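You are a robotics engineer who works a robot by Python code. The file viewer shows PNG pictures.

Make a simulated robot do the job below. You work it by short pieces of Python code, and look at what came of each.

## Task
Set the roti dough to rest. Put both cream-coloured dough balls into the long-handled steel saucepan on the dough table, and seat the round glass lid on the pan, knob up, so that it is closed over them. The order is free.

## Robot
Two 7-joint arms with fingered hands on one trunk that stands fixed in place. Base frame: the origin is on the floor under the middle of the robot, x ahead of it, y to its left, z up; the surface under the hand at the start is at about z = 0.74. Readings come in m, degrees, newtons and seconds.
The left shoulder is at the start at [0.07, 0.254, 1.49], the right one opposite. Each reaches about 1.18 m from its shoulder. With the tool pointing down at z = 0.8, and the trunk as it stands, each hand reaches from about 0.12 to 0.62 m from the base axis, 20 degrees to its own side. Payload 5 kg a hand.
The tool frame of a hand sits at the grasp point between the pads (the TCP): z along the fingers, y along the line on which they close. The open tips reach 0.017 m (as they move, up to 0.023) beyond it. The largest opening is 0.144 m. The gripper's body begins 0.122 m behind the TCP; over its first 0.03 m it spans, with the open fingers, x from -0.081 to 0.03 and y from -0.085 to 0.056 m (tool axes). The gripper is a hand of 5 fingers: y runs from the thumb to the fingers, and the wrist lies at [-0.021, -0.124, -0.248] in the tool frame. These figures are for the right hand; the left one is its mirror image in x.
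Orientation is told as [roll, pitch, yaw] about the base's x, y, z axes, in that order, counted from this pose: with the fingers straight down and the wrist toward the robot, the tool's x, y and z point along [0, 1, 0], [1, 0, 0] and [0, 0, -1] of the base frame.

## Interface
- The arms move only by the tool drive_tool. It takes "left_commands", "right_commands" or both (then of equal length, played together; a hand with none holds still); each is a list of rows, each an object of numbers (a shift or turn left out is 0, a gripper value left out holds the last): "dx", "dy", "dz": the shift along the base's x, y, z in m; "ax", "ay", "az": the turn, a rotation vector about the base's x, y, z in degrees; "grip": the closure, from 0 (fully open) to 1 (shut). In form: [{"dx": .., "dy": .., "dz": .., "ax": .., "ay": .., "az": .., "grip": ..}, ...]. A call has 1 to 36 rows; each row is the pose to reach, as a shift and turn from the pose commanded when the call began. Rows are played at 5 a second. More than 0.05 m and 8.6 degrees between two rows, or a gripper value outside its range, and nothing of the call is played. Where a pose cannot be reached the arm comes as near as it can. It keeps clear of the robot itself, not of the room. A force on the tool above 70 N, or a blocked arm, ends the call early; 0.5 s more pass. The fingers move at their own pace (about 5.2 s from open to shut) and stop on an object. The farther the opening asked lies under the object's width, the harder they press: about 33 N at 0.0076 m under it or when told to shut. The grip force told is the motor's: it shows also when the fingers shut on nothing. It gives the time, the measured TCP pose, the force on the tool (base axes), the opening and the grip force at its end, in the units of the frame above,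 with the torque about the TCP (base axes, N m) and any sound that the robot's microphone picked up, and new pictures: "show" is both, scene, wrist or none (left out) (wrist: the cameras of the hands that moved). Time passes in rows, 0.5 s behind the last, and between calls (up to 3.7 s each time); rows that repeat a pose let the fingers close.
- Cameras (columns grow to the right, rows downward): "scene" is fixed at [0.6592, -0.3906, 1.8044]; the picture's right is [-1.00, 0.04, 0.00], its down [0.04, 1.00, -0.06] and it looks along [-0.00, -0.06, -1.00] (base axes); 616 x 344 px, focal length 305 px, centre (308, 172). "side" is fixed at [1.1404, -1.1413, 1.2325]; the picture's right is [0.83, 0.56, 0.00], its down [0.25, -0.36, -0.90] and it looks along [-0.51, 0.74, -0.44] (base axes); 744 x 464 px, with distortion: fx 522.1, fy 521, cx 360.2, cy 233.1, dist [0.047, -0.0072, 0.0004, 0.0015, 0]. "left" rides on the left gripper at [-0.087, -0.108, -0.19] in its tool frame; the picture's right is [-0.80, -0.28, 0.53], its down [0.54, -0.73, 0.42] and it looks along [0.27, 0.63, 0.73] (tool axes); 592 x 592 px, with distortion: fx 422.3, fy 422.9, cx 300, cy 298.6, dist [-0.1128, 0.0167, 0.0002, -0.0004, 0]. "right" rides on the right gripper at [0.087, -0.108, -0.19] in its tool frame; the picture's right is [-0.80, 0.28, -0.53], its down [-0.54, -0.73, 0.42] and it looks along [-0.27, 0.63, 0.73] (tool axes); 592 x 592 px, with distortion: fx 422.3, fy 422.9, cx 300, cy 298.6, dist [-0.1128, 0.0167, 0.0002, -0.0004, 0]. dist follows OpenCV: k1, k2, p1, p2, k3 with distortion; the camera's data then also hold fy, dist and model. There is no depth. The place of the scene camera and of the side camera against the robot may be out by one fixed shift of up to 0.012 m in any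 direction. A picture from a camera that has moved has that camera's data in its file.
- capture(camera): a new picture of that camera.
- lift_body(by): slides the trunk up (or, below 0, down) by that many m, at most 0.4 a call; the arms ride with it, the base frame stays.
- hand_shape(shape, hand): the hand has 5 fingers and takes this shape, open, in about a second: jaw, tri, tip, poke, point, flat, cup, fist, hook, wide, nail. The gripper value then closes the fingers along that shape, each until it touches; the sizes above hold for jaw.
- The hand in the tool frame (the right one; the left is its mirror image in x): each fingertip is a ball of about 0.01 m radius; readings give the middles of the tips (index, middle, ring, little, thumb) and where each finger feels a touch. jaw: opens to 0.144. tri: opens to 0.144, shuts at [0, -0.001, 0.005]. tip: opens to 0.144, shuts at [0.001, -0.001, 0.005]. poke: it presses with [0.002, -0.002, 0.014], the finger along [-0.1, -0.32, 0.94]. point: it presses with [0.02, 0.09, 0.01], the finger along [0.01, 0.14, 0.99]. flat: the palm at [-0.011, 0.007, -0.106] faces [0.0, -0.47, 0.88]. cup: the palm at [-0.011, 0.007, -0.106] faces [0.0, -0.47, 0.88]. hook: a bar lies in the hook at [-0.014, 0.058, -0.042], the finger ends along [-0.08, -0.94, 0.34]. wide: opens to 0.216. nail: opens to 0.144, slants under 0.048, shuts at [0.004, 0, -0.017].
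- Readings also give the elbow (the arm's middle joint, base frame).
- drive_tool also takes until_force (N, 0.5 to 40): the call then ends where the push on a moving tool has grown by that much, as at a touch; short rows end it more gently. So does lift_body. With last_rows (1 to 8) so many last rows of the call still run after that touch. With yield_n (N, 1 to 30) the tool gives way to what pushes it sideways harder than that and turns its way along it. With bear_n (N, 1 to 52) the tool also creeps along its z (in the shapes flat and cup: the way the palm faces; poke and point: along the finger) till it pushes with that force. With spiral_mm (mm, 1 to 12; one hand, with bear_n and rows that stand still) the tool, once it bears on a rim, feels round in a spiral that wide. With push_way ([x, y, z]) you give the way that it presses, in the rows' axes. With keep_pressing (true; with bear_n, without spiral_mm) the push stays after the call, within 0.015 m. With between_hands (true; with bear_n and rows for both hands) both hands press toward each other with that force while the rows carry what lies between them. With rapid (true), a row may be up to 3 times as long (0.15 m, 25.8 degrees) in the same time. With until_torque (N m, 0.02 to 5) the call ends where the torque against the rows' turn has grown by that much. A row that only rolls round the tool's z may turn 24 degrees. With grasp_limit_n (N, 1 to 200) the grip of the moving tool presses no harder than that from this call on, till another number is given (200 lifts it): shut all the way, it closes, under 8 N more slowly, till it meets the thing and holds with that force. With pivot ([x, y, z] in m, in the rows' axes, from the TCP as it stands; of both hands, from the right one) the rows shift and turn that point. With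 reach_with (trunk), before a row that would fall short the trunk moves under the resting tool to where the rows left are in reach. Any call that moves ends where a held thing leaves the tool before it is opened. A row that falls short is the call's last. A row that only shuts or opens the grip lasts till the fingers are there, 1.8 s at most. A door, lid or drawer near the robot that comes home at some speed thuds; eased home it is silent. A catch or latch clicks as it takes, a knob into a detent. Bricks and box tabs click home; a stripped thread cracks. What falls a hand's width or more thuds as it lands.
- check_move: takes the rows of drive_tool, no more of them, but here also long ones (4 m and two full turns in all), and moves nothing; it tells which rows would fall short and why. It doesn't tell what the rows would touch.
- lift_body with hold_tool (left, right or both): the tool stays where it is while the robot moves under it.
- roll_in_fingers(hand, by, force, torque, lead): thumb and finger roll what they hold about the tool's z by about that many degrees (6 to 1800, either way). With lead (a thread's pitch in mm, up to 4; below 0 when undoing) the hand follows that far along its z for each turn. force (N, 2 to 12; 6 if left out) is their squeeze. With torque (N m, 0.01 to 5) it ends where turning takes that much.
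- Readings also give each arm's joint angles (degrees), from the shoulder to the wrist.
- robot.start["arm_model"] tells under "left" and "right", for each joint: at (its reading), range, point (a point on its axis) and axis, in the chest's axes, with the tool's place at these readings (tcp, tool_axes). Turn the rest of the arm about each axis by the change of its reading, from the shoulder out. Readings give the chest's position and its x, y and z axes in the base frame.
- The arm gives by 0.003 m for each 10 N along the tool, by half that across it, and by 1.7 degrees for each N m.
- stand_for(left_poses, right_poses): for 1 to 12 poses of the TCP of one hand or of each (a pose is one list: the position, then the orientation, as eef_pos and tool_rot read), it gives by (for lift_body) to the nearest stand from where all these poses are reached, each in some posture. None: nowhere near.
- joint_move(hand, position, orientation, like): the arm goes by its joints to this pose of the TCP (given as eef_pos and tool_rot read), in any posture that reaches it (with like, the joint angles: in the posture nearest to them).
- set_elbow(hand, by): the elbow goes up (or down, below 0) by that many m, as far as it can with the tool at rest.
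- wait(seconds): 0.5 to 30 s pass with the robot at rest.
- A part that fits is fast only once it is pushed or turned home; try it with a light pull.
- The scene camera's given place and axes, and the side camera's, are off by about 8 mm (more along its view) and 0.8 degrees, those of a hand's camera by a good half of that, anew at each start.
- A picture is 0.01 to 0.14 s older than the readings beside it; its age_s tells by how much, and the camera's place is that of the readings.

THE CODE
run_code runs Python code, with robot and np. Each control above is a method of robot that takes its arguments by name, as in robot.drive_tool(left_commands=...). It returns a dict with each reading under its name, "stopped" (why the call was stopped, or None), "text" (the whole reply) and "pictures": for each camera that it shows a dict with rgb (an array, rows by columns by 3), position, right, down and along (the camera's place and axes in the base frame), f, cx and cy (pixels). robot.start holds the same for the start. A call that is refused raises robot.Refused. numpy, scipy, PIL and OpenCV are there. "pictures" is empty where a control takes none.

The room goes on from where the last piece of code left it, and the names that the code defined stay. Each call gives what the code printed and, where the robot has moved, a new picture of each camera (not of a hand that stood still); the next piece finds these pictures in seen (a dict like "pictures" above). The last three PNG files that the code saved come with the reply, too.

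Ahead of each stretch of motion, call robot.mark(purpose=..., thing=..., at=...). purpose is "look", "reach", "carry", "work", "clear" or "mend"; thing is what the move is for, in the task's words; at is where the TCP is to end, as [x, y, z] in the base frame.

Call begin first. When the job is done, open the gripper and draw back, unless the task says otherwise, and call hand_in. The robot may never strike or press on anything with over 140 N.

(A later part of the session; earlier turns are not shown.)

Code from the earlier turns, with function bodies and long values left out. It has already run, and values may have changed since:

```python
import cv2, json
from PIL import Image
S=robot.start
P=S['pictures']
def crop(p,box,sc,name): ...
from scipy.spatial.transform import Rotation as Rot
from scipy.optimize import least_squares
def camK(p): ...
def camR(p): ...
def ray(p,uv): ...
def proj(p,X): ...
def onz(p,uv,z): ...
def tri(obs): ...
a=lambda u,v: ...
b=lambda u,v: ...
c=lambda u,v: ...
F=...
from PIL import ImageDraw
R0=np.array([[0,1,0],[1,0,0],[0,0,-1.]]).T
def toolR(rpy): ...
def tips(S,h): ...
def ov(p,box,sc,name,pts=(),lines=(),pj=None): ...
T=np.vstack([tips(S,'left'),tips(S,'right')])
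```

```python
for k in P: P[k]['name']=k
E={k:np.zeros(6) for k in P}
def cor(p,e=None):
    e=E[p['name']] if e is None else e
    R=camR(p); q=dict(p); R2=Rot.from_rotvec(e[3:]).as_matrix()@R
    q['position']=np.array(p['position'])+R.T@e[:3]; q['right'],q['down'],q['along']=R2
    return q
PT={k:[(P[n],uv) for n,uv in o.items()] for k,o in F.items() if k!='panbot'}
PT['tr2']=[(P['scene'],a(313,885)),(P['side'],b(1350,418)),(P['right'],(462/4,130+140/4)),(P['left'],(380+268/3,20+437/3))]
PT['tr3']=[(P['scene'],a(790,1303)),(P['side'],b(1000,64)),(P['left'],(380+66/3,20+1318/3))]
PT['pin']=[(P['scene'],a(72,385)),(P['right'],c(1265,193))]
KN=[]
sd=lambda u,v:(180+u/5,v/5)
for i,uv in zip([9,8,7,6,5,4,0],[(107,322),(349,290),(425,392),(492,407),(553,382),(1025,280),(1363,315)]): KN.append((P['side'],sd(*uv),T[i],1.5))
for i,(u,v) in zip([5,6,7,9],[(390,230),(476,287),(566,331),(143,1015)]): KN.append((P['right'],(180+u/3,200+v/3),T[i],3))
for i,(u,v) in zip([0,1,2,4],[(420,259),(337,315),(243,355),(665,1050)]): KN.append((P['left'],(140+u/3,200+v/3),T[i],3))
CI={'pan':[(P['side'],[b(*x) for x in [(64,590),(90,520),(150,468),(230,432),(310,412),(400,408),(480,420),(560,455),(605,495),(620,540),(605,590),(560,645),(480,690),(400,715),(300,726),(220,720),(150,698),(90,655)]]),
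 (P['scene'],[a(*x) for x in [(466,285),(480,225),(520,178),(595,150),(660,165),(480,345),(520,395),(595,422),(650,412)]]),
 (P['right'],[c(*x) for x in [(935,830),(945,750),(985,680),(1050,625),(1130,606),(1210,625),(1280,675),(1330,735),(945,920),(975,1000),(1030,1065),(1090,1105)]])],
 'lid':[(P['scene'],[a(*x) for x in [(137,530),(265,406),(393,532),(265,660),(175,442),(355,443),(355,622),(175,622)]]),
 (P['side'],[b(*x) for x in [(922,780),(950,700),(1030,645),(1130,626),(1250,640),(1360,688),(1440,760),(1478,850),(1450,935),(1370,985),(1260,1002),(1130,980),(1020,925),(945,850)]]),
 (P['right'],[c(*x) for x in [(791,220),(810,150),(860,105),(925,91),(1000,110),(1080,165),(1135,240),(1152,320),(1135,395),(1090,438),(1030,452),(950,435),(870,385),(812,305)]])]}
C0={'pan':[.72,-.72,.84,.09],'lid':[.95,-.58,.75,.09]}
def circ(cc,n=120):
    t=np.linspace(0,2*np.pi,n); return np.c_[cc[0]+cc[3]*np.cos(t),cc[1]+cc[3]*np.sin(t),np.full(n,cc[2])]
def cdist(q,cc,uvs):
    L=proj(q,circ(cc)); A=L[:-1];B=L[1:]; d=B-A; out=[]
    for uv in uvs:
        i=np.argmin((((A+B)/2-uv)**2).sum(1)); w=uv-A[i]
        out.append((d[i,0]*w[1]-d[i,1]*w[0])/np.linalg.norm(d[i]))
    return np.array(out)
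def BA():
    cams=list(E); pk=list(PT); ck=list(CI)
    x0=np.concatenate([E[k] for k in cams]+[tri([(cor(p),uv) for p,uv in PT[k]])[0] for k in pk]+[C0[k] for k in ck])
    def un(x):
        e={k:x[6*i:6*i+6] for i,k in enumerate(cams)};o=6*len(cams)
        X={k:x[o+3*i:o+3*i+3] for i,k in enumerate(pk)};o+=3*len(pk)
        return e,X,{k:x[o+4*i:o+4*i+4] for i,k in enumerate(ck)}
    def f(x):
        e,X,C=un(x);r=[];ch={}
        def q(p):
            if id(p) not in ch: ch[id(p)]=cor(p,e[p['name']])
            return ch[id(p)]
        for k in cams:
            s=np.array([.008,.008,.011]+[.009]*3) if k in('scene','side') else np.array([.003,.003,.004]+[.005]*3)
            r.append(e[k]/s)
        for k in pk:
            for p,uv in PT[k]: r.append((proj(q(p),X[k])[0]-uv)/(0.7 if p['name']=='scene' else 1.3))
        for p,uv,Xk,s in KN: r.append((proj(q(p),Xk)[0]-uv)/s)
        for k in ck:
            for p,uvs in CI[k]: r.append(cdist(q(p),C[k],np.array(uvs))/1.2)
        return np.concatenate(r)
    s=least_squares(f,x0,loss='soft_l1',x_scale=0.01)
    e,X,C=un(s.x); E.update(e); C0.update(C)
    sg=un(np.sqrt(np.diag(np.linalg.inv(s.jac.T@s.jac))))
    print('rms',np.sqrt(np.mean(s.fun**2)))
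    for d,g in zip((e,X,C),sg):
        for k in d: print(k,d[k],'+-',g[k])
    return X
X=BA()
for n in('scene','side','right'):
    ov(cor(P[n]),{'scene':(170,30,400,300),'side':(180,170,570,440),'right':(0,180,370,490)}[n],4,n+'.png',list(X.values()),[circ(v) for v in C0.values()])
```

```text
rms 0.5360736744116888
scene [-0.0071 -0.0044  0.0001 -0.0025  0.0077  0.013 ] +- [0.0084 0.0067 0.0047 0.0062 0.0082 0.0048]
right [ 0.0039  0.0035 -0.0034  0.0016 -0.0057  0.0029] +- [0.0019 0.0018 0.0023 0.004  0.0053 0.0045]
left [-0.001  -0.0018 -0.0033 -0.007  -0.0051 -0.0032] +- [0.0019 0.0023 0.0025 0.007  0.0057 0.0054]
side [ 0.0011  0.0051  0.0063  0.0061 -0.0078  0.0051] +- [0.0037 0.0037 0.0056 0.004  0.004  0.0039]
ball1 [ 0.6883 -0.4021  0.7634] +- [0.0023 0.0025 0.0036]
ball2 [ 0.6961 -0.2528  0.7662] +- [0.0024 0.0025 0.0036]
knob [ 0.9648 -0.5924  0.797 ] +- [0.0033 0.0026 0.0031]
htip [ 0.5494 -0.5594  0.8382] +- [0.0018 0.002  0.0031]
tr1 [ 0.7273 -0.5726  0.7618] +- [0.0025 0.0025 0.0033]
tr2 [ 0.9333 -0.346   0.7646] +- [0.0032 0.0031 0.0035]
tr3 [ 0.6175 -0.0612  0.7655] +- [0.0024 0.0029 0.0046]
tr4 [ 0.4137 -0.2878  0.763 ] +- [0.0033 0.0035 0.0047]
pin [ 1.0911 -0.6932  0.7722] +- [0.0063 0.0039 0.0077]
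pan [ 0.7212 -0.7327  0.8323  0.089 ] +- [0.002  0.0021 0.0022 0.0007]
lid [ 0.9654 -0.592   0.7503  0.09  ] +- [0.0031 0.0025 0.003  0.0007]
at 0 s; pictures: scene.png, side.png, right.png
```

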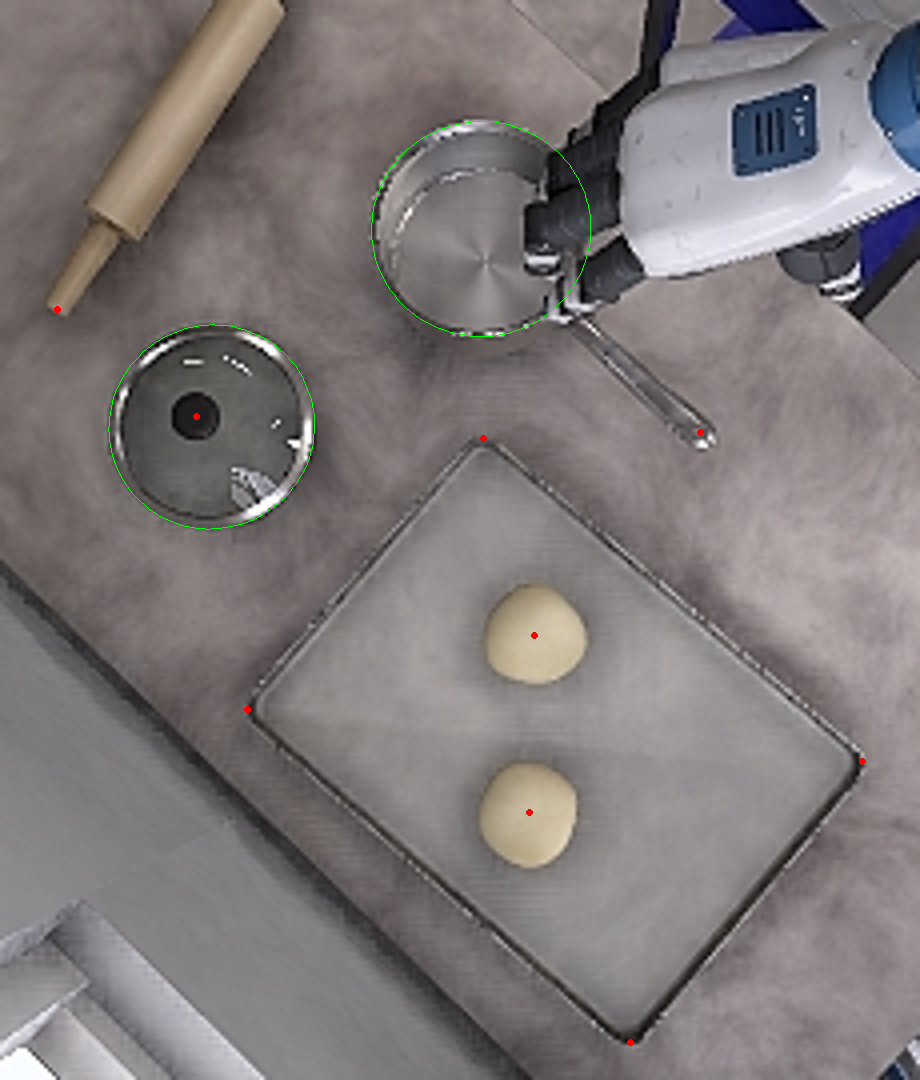

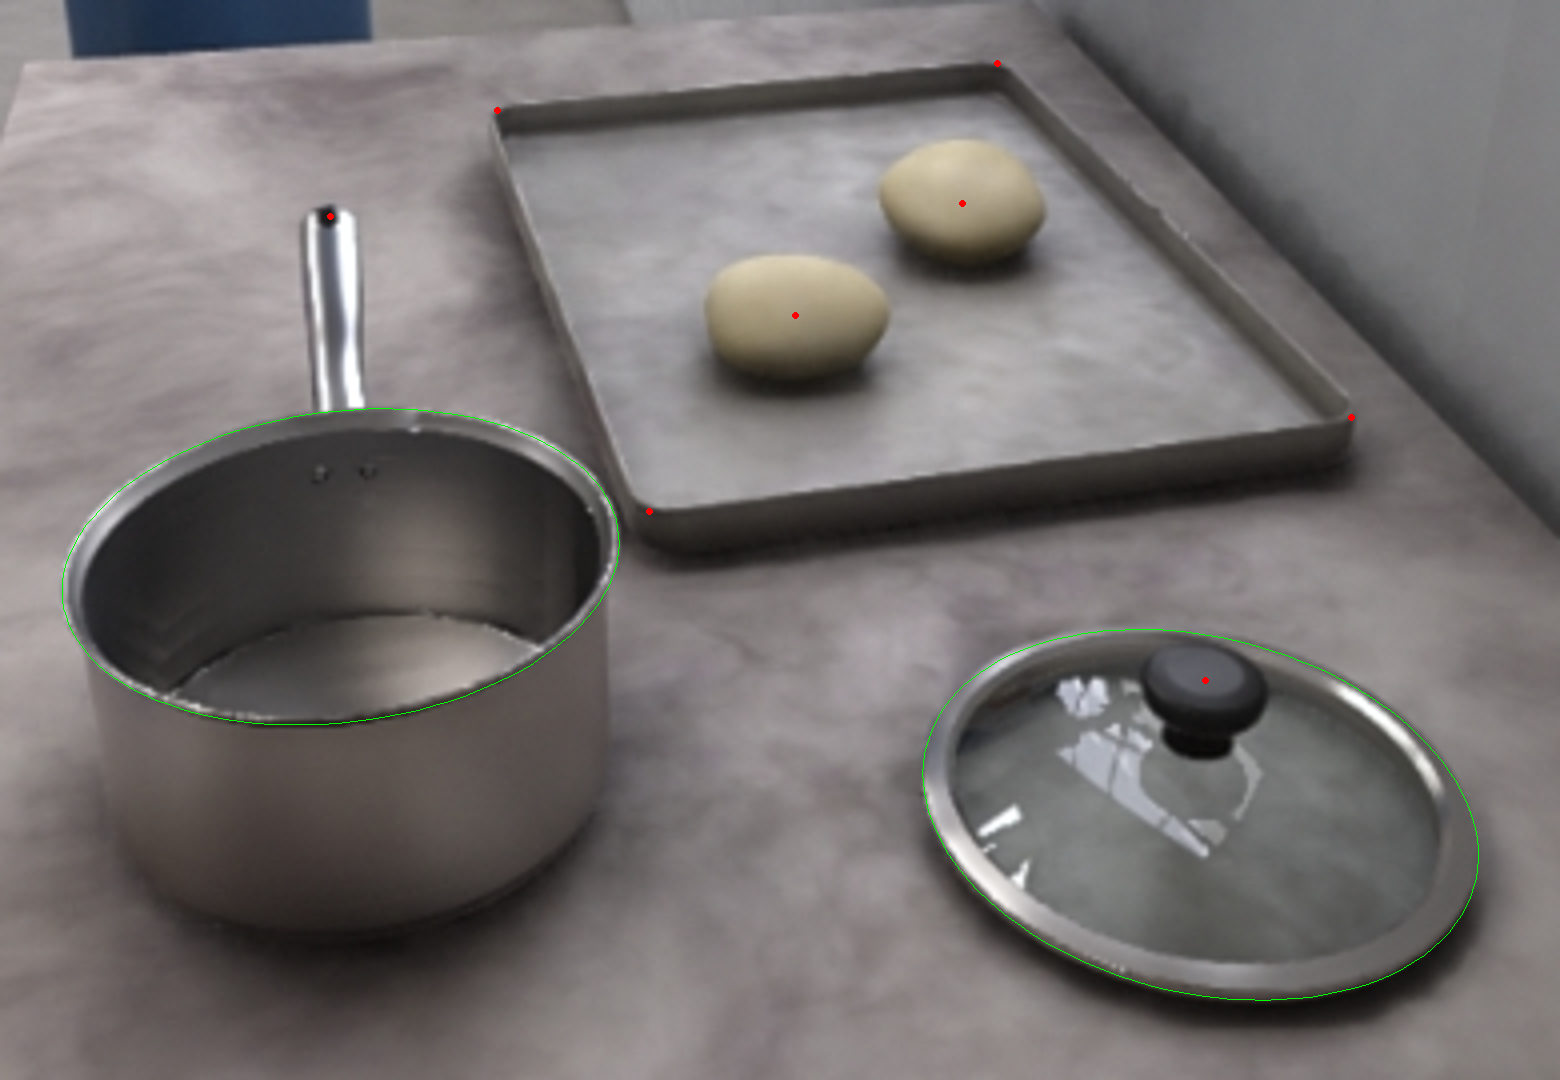

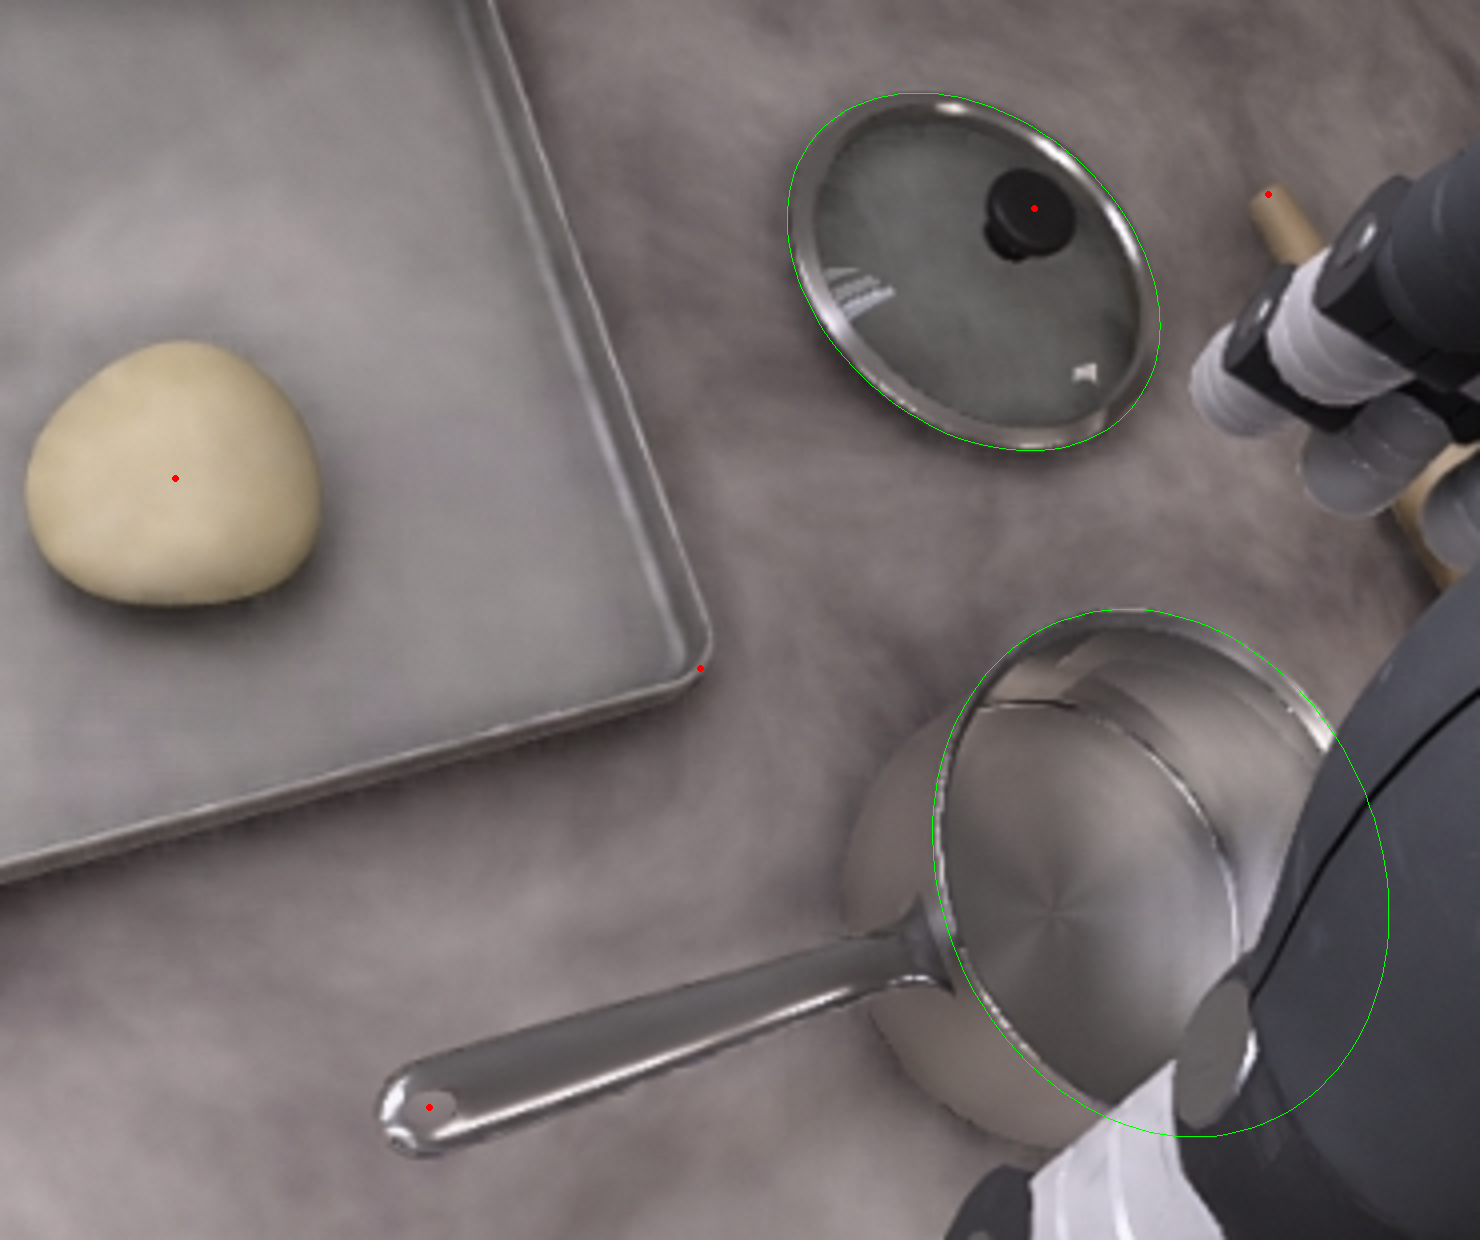

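```python
Q={k:cor(v) for k,v in P.items()}
def ballmask(p,Xb):
    im=p['rgb'].astype(int); m=((im[...,0]-im[...,2])>22)&((im[...,1]-im[...,2])>14)
    n,l=cv2.connectedComponents(m.astype(np.uint8)); u,v=proj(p,Xb)[0].astype(int)
    return (l==l[v,u]).astype(np.uint8)
def widths(p,Xb):
    m=ballmask(p,Xb); m4=cv2.resize(m.astype(np.float32),None,fx=4,fy=4)>0.5
    cs=max(cv2.findContours(m4.astype(np.uint8),0,1)[0],key=len)[:,0]
    W=np.array([onz(p,(x+.5)/4,Xb[2]) for x in cs[::3]])
    return {an:round(float(np.ptp(W[:,:2]@[np.cos(np.radians(an)),np.sin(np.radians(an))])),3) for an in range(-90,90,15)},W.mean(0)
for bn,cn in[('ball1','scene'),('ball1','right'),('ball2','scene'),('ball2','left')]: print(bn,cn,*widths(Q[cn],X[bn]))
print('table back edge',[onz(Q['scene'],uv,.74) for uv in[(57,60),(170,172),(300,300)]],onz(Q['left'],(306,574),.74))
print('table corner',onz(Q['scene'],(480,199),.74))
# pan inner
for uv in [b(84,600),b(600,545),b(360,428)]: print('inner',np.linalg.norm(onz(Q['side'],uv,.827)[:2]-C0['pan'][:2]))
for z in(.742,.746,.75):
    print(z,[round(float(np.linalg.norm(onz(Q[n],uv,z)[:2]-C0['pan'][:2])),4) for n,uv in [('side',b(370,613)),('side',b(200,675)),('side',b(530,645)),('right',c(1030,704)),('right',c(1190,800)),('right',c(1238,930))]])
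# finger joints of right hand from side
def ony(p,uv,y):
    o,d=ray(p,uv); return o+d*(y-o[1])/d[1]
pe=np.array(S['right_eef_pos']);Rr=toolR(S['right_tool_rot'])
for nm,uv,xx in[('ringPIP',(350,125),-.05),('ringDIP',(395,295),-.049),('midPIP',(465,130),-.027),('midDIP',(485,315),-.026),('thIP',(88,215),-.01),('thMCP',(107,38),-.01)]:
    print(nm,Rr.T@(ony(Q['side'],sd(*uv),pe[1]+xx)-pe))
for yaw in(-60,-40,-20,0,20):
    print('lid',yaw,robot.stand_for(right_poses=[[.965,-.592,.785,0,0,yaw],[.965,-.592,.92,0,0,yaw]])['text'])
for yaw in(-130,-110,-90,-45,0,30,50,70):
    print('pan',yaw,robot.stand_for(right_poses=[[.721,-.733,.765,0,0,yaw],[.721,-.733,.9,0,0,yaw]])['text'])
```

```text
ball1 scene {-90: 0.085, -75: 0.086, -60: 0.084, -45: 0.084, -30: 0.084, -15: 0.088, 0: 0.088, 15: 0.087, 30: 0.086, 45: 0.085, 60: 0.086, 75: 0.086} [ 0.688  -0.4016  0.7634]
ball1 right {-90: 0.086, -75: 0.085, -60: 0.084, -45: 0.084, -30: 0.087, -15: 0.089, 0: 0.091, 15: 0.093, 30: 0.091, 45: 0.09, 60: 0.089, 75: 0.087} [ 0.6883 -0.4026  0.7634]
ball2 scene {-90: 0.086, -75: 0.089, -60: 0.089, -45: 0.085, -30: 0.081, -15: 0.081, 0: 0.081, 15: 0.085, 30: 0.085, 45: 0.083, 60: 0.085, 75: 0.087} [ 0.6972 -0.2519  0.7662]
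ball2 left {-90: 0.085, -75: 0.083, -60: 0.082, -45: 0.081, -30: 0.083, -15: 0.085, 0: 0.087, 15: 0.085, 30: 0.086, 45: 0.085, 60: 0.085, 75: 0.085} [ 0.6965 -0.2539  0.7662]
table back edge [array([ 1.5634, -0.8895,  0.74  ]), array([ 1.1557, -0.4741,  0.74  ]), array([ 0.7112, -0.0241,  0.74  ])] [0.5511 0.1195 0.74  ]
table corner [ 0.0787 -0.35    0.74  ]
inner 0.08309014487837725
inner 0.08283737672607724
inner 0.0847431014906129
0.742 [0.0885, 0.0841, 0.0854, 0.0846, 0.0847, 0.0848]
0.746 [0.083, 0.0799, 0.0816, 0.0831, 0.0818, 0.082]
0.75 [0.0774, 0.0759, 0.078, 0.0818, 0.0788, 0.0792]
ringPIP [-0.05    0.0746 -0.0626]
ringDIP [-0.0489  0.0841 -0.0246]
midPIP [-0.0269  0.0903 -0.061 ]
midDIP [-0.0259  0.0921 -0.018 ]
thIP [-0.0102 -0.072  -0.0277]
thMCP [-0.0102 -0.0548 -0.0743]
lid -60 by: -0.4
lid -40 by: -0.3
lid -20 by: -0.3
lid 0 by: -0.4
lid 20 by: None
pan -130 by: -0.4
pan -110 by: -0.4
pan -90 by: -0.4
pan -45 by: -0.3
pan 0 by: -0.4
pan 30 by: -0.4
pan 50 by: -0.4
pan 70 by: None
at 0 s; pictures: scene, side
```

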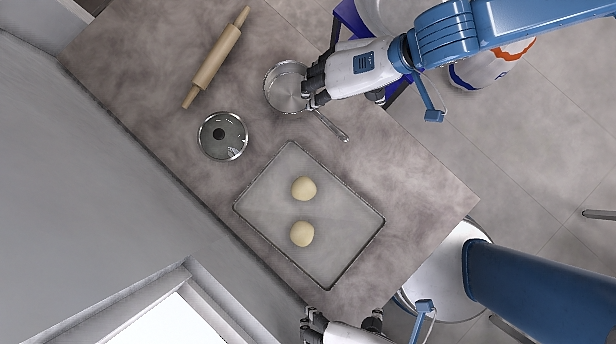

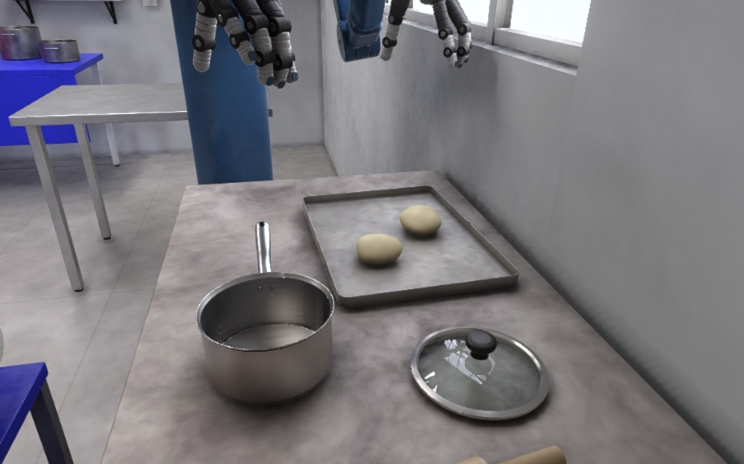

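```python
AM=S['arm_model']; CH=np.array(S['chest position']); CA=np.array(S['chest axes']).T
def fk(h,q,dz=0):
    m=AM[h]; R=np.eye(3); t=np.zeros(3); pts=[]
    for i in range(7):
        p=np.array(m['point'][i]); ax=np.array(m['axis'][i]); ax=ax/np.linalg.norm(ax)
        pts.append(R@p+t)
        Ri=cv2.Rodrigues(ax*np.radians(q[i]-m['at'][i]))[0]
        t=t+R@(p-Ri@p); R=R@Ri
    W=lambda v:CA@v+CH+[0,0,dz]
    return W(R@np.array(m['tcp'])+t),CA@R@np.array(m['tool_axes']).T,np.array([W(p) for p in pts])
def ik(h,p,R,q0,dz=0,w=2e-4):
    rg=np.array(AM[h]['range'])
    def f(q):
        pp,RR,_=fk(h,q,dz); return np.r_[pp-p,.3*Rot.from_matrix(RR@R.T).as_rotvec(),w*(q-q0)]
    s=least_squares(f,np.clip(q0,rg[:,0]+2.1,rg[:,1]-2.1),bounds=(rg[:,0]+2,rg[:,1]-2)); return s.x,np.linalg.norm(s.fun[:6])
def sim(h,q,dz0,p1,rpy1,dz1,n=8):
    p0,R0_,_=fk(h,q,dz0); R1=toolR(rpy1); rv=Rot.from_matrix(R1@R0_.T).as_rotvec();em=0
    for s in np.linspace(0,1,n+1)[1:]:
        q,e=ik(h,p0+s*(np.array(p1)-p0),Rot.from_rotvec(rv*s).as_matrix()@R0_,q,dz0+s*(dz1-dz0));em=max(e,em)
    print(h,p1,rpy1,dz1,'err %.3f'%em,np.round(q),'elbow',fk(h,q,dz1)[2][3].round(2)); return q
print(fk('right',AM['right']['at'])[:2])
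for dz in(-.2,-.3):
    q=np.array(AM['right']['at'])
    q=sim('right',q,0,[.688,-.402,.765],[0,0,-45],dz)
    q=sim('right',q,dz,[.75,-.74,.77],[0,0,-110],dz)
    q=sim('right',q,dz,[.696,-.253,.765],[0,0,-20],dz)
    q=sim('right',q,dz,[.70,-.71,.79],[0,0,50],dz)
    q=sim('right',q,dz,[.965,-.592,.785],[0,0,-25],dz)
    q=sim('right',q,dz,[.721,-.733,.87],[0,0,-25],dz)
    for pl in([.5935,-.1057,1.066],[.42,-.02,.86],[.36,0.0,.83],[.36,0.0,1.066+dz]):
        sim('left',np.array(AM['left']['at']),0,pl,[0,0,0],dz)
for tgt,yaw in(([.688,-.402,.765],-45),([.75,-.74,.77],-110),([.7,-.71,.79],50),([.721,-.733,.77],-45),([.965,-.592,.785],-25)):
    d=np.array(tgt)-pe
    print(robot.check_move(right_commands=[dict(dx=d[0],dy=d[1],dz=d[2],az=yaw)])['text'])
```

```text
(array([ 0.5728, -0.5978,  1.11  ]), array([[-0.0001,  1.    ,  0.0025],
       [ 1.    ,  0.0001, -0.0029],
       [-0.0029,  0.0025, -1.    ]]))
right [0.688, -0.402, 0.765] [0, 0, -45] -0.2 err 0.001 [ 15.  36. -22. 108.   5. -93.  68.] elbow [ 0.2  -0.52  0.92]
right [0.75, -0.74, 0.77] [0, 0, -110] -0.2 err 0.000 [ 41.  33. -10.  54.  -5. -98.  93.] elbow [ 0.35 -0.51  1.01]
right [0.696, -0.253, 0.765] [0, 0, -20] -0.2 err 0.000 [ 20.  33. -34. 110.   8. -86.  57.] elbow [ 0.24 -0.49  0.92]
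right [0.7, -0.71, 0.79] [0, 0, 50] -0.2 err 0.001 [ 33.  56. -20.  53.  93. -76. -77.] elbow [ 0.24 -0.64  1.08]
right [0.965, -0.592, 0.785] [0, 0, -25] -0.2 err 0.000 [ 54.  32. -33.  40.  31. -53.  24.] elbow [ 0.42 -0.49  1.08]
right [0.721, -0.733, 0.87] [0, 0, -25] -0.2 err 0.000 [ 20.  67. -18.  85.  50. -59.  32.] elbow [ 0.17 -0.68  1.12]
left [0.5935, -0.1057, 1.066] [0, 0, 0] -0.2 err 0.041 [  24.  -21.  -35.  121.  -28. -113.   19.] elbow [0.27 0.07 0.91]
left [0.42, -0.02, 0.86] [0, 0, 0] -0.2 err 0.000 [   3.    6.  -51.  139.  -25. -110.   38.] elbow [0.11 0.27 0.82]
left [0.36, 0.0, 0.83] [0, 0, 0] -0.2 err 0.005 [  -5.   11.  -56.  142.  -29. -106.   42.] elbow [0.05 0.32 0.83]
left [0.36, 0.0, 0.8660000000000001] [0, 0, 0] -0.2 err 0.022 [  -1.    6.  -57.  142.  -31. -113.   39.] elbow [0.08 0.28 0.82]
right [0.688, -0.402, 0.765] [0, 0, -45] -0.3 err 0.001 [  23.   41.  -24.  114.   13. -103.   69.] elbow [ 0.24 -0.55  0.87]
right [0.75, -0.74, 0.77] [0, 0, -110] -0.3 err 0.000 [  44.   39.  -14.   62.    1. -108.   92.] elbow [ 0.35 -0.54  0.95]
right [0.696, -0.253, 0.765] [0, 0, -20] -0.3 err 0.000 [ 28.  36. -35. 117.  15. -97.  58.] elbow [ 0.28 -0.51  0.86]
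right [0.7, -0.71, 0.79] [0, 0, 50] -0.3 err 0.001 [ 35.  60. -15.  60.  92. -82. -69.] elbow [ 0.24 -0.65  1.01]
right [0.965, -0.592, 0.785] [0, 0, -25] -0.3 err 0.000 [ 56.  35. -30.  50.  30. -64.  24.] elbow [ 0.41 -0.51  1.  ]
right [0.721, -0.733, 0.87] [0, 0, -25] -0.3 err 0.000 [ 23.  68. -11.  88.  52. -70.  29.] elbow [ 0.17 -0.68  1.04]
left [0.5935, -0.1057, 1.066] [0, 0, 0] -0.3 err 0.093 [  31.  -21.  -34.  123.  -25. -113.   19.] elbow [0.32 0.07 0.84]
left [0.42, -0.02, 0.86] [0, 0, 0] -0.3 err 0.010 [  -4.  -19.  -44.  142.  -44. -113.    8.] elbow [0.07 0.08 0.76]
left [0.36, 0.0, 0.83] [0, 0, 0] -0.3 err 0.043 [  -8.  -13.  -51.  142.  -48. -113.   15.] elbow [0.03 0.12 0.74]
left [0.36, 0.0, 0.766] [0, 0, 0] -0.3 err 0.022 [  -1.    6.  -57.  142.  -31. -113.   39.] elbow [0.08 0.28 0.72]
every row is in reach
right fingertips at the last pose, as now bent (base frame): [[0.751, -0.452, 0.763], [0.734, -0.471, 0.762], [0.718, -0.488, 0.768], [0.7, -0.501, 0.794], [0.628, -0.343, 0.765]]
right hand would fall short: row 1 (row 1: the arm is stretched; short by 0.011 m and 3.0 degrees; the last pose is in reach with the trunk moved by -0.05 m; with reach_with the robot looks for a place from which the rows are in reach)
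right fingertips at the last pose, as now bent (base frame): [[0.73, -0.818, 0.768], [0.706, -0.811, 0.767], [0.684, -0.804, 0.773], [0.664, -0.794, 0.799], [0.777, -0.661, 0.77]]
right hand would fall short: row 1 (row 1: the arm is stretched; short by 0.013 m and 2.0 degrees; the last pose is in reach with the trunk moved by -0.05 m; with reach_with the robot looks for a place from which the rows are in reach)
right fingertips at the last pose, as now bent (base frame): [[0.744, -0.641, 0.788], [0.764, -0.657, 0.787], [0.782, -0.671, 0.793], [0.797, -0.687, 0.819], [0.646, -0.773, 0.79]]
every row is in reach
right fingertips at the last pose, as now bent (base frame): [[0.784, -0.783, 0.768], [0.767, -0.802, 0.767], [0.751, -0.819, 0.773], [0.733, -0.832, 0.799], [0.661, -0.674, 0.77]]
right hand would fall short: row 1 (row 1: the arm is stretched; short by 0.047 m and 2.0 degrees; the last pose is in reach with the trunk moved by -0.1 m; with reach_with the robot looks for a place from which the rows are in reach)
right fingertips at the last pose, as now bent (base frame): [[1.041, -0.617, 0.783], [1.031, -0.64, 0.782], [1.023, -0.662, 0.788], [1.011, -0.68, 0.814], [0.889, -0.556, 0.785]]
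at 0 s; pictures: scene, side
```

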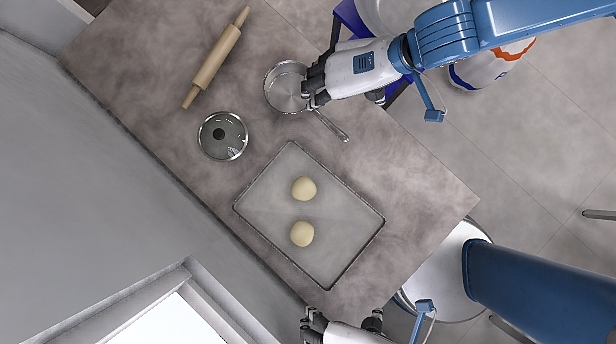

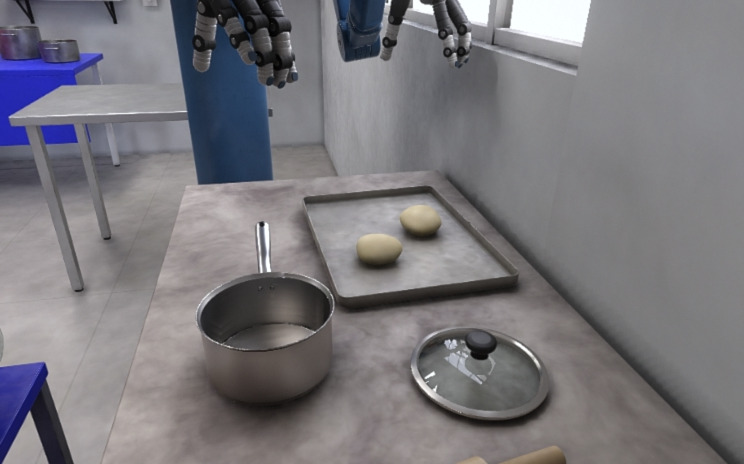

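```python
from scipy.interpolate import PchipInterpolator
CMD={h:[np.array(S[h+'_eef_pos']),toolR([0,0,0]),0.] for h in('left','right')}
G=lambda w:float(np.clip(1-w/0.144,0,1))
def plan(h,wps,n=None,v=.04,w=7.5):
    # wps: list of (pos,R or rpy,grip)
    p0,Ra,g0=CMD[h]; K=[np.r_[0,0,0,0,0,0,g0]]
    for p,R,g in wps:
        R=toolR(R) if np.ndim(R)==1 else R
        K.append(np.r_[np.array(p)-p0,np.degrees(Rot.from_matrix(R@Ra.T).as_rotvec()),K[-1][6] if g is None else g])
    K=np.array(K); d=np.diff(K,axis=0)
    L=np.maximum(np.maximum(np.linalg.norm(d[:,:3],axis=1)/v,np.linalg.norm(d[:,3:6],axis=1)/w),np.maximum(abs(d[:,6])/.05,1e-3))
    s=np.r_[0,np.cumsum(L)]; f=PchipInterpolator(s/s[-1],K)
    m=n or max(2,int(np.ceil(s[-1]*1.2)))
    while True:
        t=(np.arange(m)+.5)/m; sp=np.minimum(1,np.minimum(t,1-t)/.22+.1); u=np.cumsum(sp)/sp.sum()
        A=f(u); dd=np.diff(np.vstack([K[0],A]),axis=0)
        if n or (np.linalg.norm(dd[:,:3],axis=1).max()<min(.049,v*1.15) and np.linalg.norm(dd[:,3:6],axis=1).max()<8.4): break
        m+=1
    A[:,6]=np.clip(A[:,6],0,1)
    return [dict(zip(('dx','dy','dz','ax','ay','az','grip'),map(float,x))) for x in A]
def drive(right=None,left=None,**k):
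    global r
    if right: k['right_commands']=right
    if left: k['left_commands']=left
    r=robot.drive_tool(**k)
    for h,rows in(('right',right),('left',left)):
        if not rows: continue
        l=rows[-1]
        if r['stopped']: CMD[h]=[np.array(r[h+'_eef_pos']),toolR(r[h+'_tool_rot']),l.get('grip',CMD[h][2])]
        else: CMD[h]=[CMD[h][0]+[l.get(x,0) for x in('dx','dy','dz')],Rot.from_rotvec(np.radians([l.get(x,0) for x in('ax','ay','az')])).as_matrix()@CMD[h][1],l.get('grip',CMD[h][2])]
    print('stopped:',r['stopped']); print('\n'.join(x for x in r['text'].split('\n') if left or not x.startswith('left')))
    return r
rr=plan('right',[([.686,-.402,1.0],[0,0,-60],G(.118))])
ll=plan('left',[([.47,-.02,1.04],[0,0,0],0)],n=len(rr))
print(len(rr),robot.check_move(right_commands=rr,left_commands=ll)['text'])
robot.mark(purpose='reach',thing='first dough ball',at=[.686,-.402,.769])
print(robot.hand_shape(shape='tri',hand='right')['right_fingertips'])
drive(rr,ll)
```

```text
10 every row is in reach
left fingertips at the last pose, as now bent (base frame): [[0.549, -0.027, 1.036], [0.55, -0.002, 1.035], [0.551, 0.021, 1.041], [0.548, 0.043, 1.067], [0.385, -0.018, 1.038]]
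right fingertips at the last pose, as now bent (base frame): [[0.733, -0.467, 0.998], [0.712, -0.48, 0.997], [0.693, -0.493, 1.003], [0.672, -0.501, 1.029], [0.643, -0.329, 1.0]]
[[0.0117, 0.0807, 0.005], [-0.0131, 0.0813, 0.006], [-0.0367, -0.0106, -0.0758], [-0.0523, -0.0128, -0.0794], [0.0004, -0.0826, 0.0034]]
stopped: None
clock: 4.5
left_eef_pos: [0.4696, -0.0184, 1.0395]
left_tool_rot: [0.1, 0.1, 0.0]
left_wrist_force: [-0.2, 0.6, -1.1]
left_moment: [-0.02, 0.02, -0.03]
left_width: 0.1435
left_grip_force: 0.0
left_shape: jaw
left_fingertips: [[-0.0096, 0.0812, 0.0042], [0.0161, 0.0819, 0.0066], [0.0395, 0.0828, -0.0006], [0.061, 0.0806, -0.0268], [0.0001, -0.0831, 0.0031]]
left_joint angles: [8.1, 9.1, -49.8, 133.9, -17.1, -107.3, 43.1]
left_elbow: [0.1596, 0.304, 1.0296]
right_eef_pos: [0.6862, -0.4015, 1.0039]
right_tool_rot: [0.0, 0.1, -59.9]
right_wrist_force: [-1.2, -0.4, -0.4]
right_moment: [-0.01, 0.03, -0.02]
right_width: 0.1173
right_grip_force: 0.0
right_shape: tri
right_fingertips: [[0.0118, 0.0693, 0.0057], [-0.0135, 0.0688, 0.0049], [-0.0353, -0.01, -0.0786], [-0.0517, -0.0117, -0.0882], [0.0003, -0.0699, 0.005]]
right_joint angles: [22.1, 37.2, -27.9, 108.8, 5.9, -106.9, 83.0]
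right_elbow: [0.2424, -0.5239, 1.1467]
left joints allow a turn about the tool's z of: [280.0, -30.0]
right joints allow a turn about the tool's z of: [10.0, -260.0]
trunk travel left (down, up): [-0.588, 0.352]
chest position: [0.0049, -0.0023, 1.49]
chest axes: [[1.0, 0.0001, -0.0038], [-0.0001, 1.0, 0.0016], [0.0038, -0.0016, 1.0]]
at 5 s; pictures: scene, right, left, side
```

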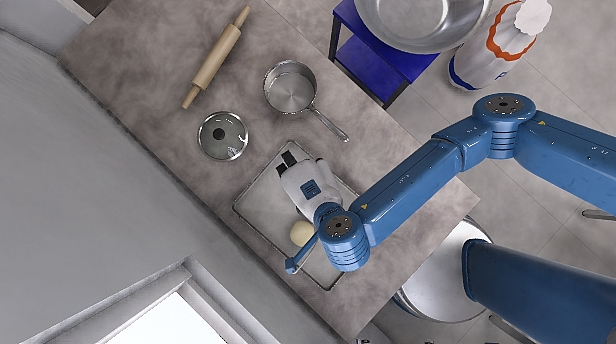

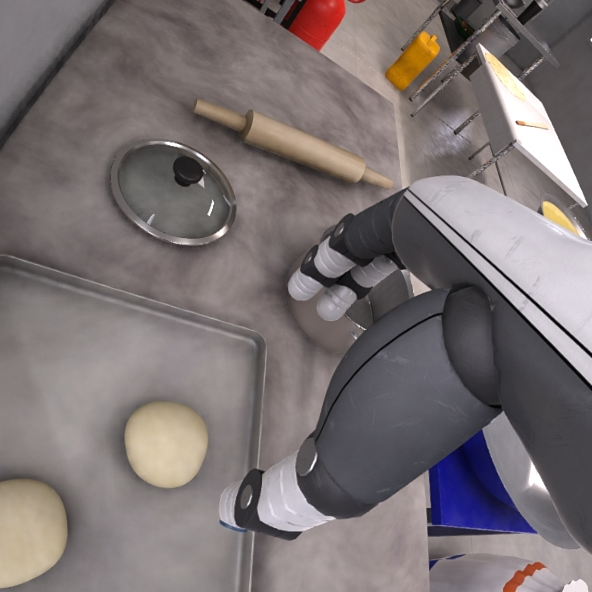

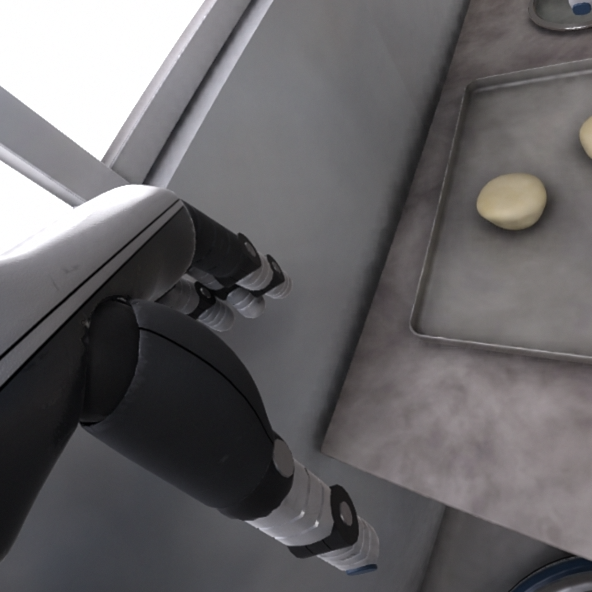

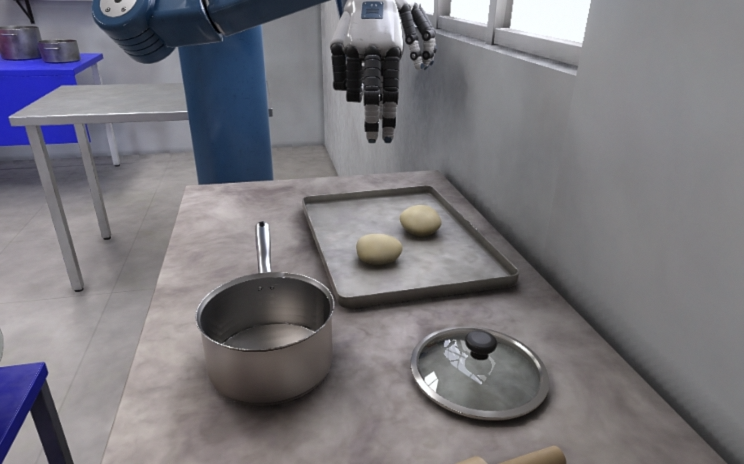

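```python
def keep():
    d={k:dict(v) for k,v in seen.items()}
    for k in d: d[k]['name']=k
    return d
P1=keep(); r1=r
T1=tips(r,'right')
ov(cor(P1['right']),(0,80,370,592),3,'a.png',list(X.values())+list(T1),[circ(v) for v in C0.values()])
ov(cor(P1['side']),(310,0,450,160),7,'b.png',list(T1)+list(tips(r,'left')))
ov(cor(P1['scene']),(180,40,380,180),6,'c.png',list(X.values())+list(T1),[circ(v) for v in C0.values()])
for dz in(-.12,-.15):
  for pit in(0,-10):
    q=np.array(r['right_joint angles'])
    q=sim('right',q,0,[.688,-.402,.765],[0,0,-60],dz,3)
    q=sim('right',q,dz,[.75,-.74,.875],[0,pit,-110],dz,5)
    q=sim('right',q,dz,[.965,-.592,.785],[0,0,-25],dz,5)
```

```text
right [0.688, -0.402, 0.765] [0, 0, -60] -0.12 err 0.000 [ 18.  34. -31.  98.   1. -94.  87.] elbow [ 0.22 -0.5   1.  ]
right [0.75, -0.74, 0.875] [0, 0, -110] -0.12 err 0.000 [  42.   37.  -17.   56.    2. -101.   96.] elbow [ 0.35 -0.53  1.11]
right [0.965, -0.592, 0.785] [0, 0, -25] -0.12 err 0.002 [ 55.  26. -27.  24.  27. -42.  18.] elbow [ 0.44 -0.44  1.15]
right [0.688, -0.402, 0.765] [0, 0, -60] -0.12 err 0.000 [ 18.  34. -31.  98.   1. -94.  87.] elbow [ 0.22 -0.5   1.  ]
right [0.75, -0.74, 0.875] [0, -10, -110] -0.12 err 0.000 [  43.   36.  -22.   55.   -6. -102.   99.] elbow [ 0.36 -0.52  1.11]
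right [0.965, -0.592, 0.785] [0, 0, -25] -0.12 err 0.002 [ 55.  26. -28.  25.  27. -42.  18.] elbow [ 0.44 -0.44  1.15]
right [0.688, -0.402, 0.765] [0, 0, -60] -0.15 err 0.000 [ 19.  35. -30. 100.   3. -97.  86.] elbow [ 0.23 -0.51  0.98]
right [0.75, -0.74, 0.875] [0, 0, -110] -0.15 err 0.000 [  43.   38.  -17.   59.    2. -104.   95.] elbow [ 0.35 -0.54  1.09]
right [0.965, -0.592, 0.785] [0, 0, -25] -0.15 err 0.001 [ 54.  28. -28.  32.  27. -47.  20.] elbow [ 0.43 -0.46  1.12]
right [0.688, -0.402, 0.765] [0, 0, -60] -0.15 err 0.000 [ 19.  35. -30. 100.   3. -97.  86.] elbow [ 0.23 -0.51  0.98]
right [0.75, -0.74, 0.875] [0, -10, -110] -0.15 err 0.000 [  43.   37.  -22.   58.   -5. -105.   97.] elbow [ 0.36 -0.52  1.08]
right [0.965, -0.592, 0.785] [0, 0, -25] -0.15 err 0.001 [ 54.  28. -29.  32.  27. -47.  20.] elbow [ 0.43 -0.46  1.12]
at 5 s; pictures: a.png, b.png, c.png
```

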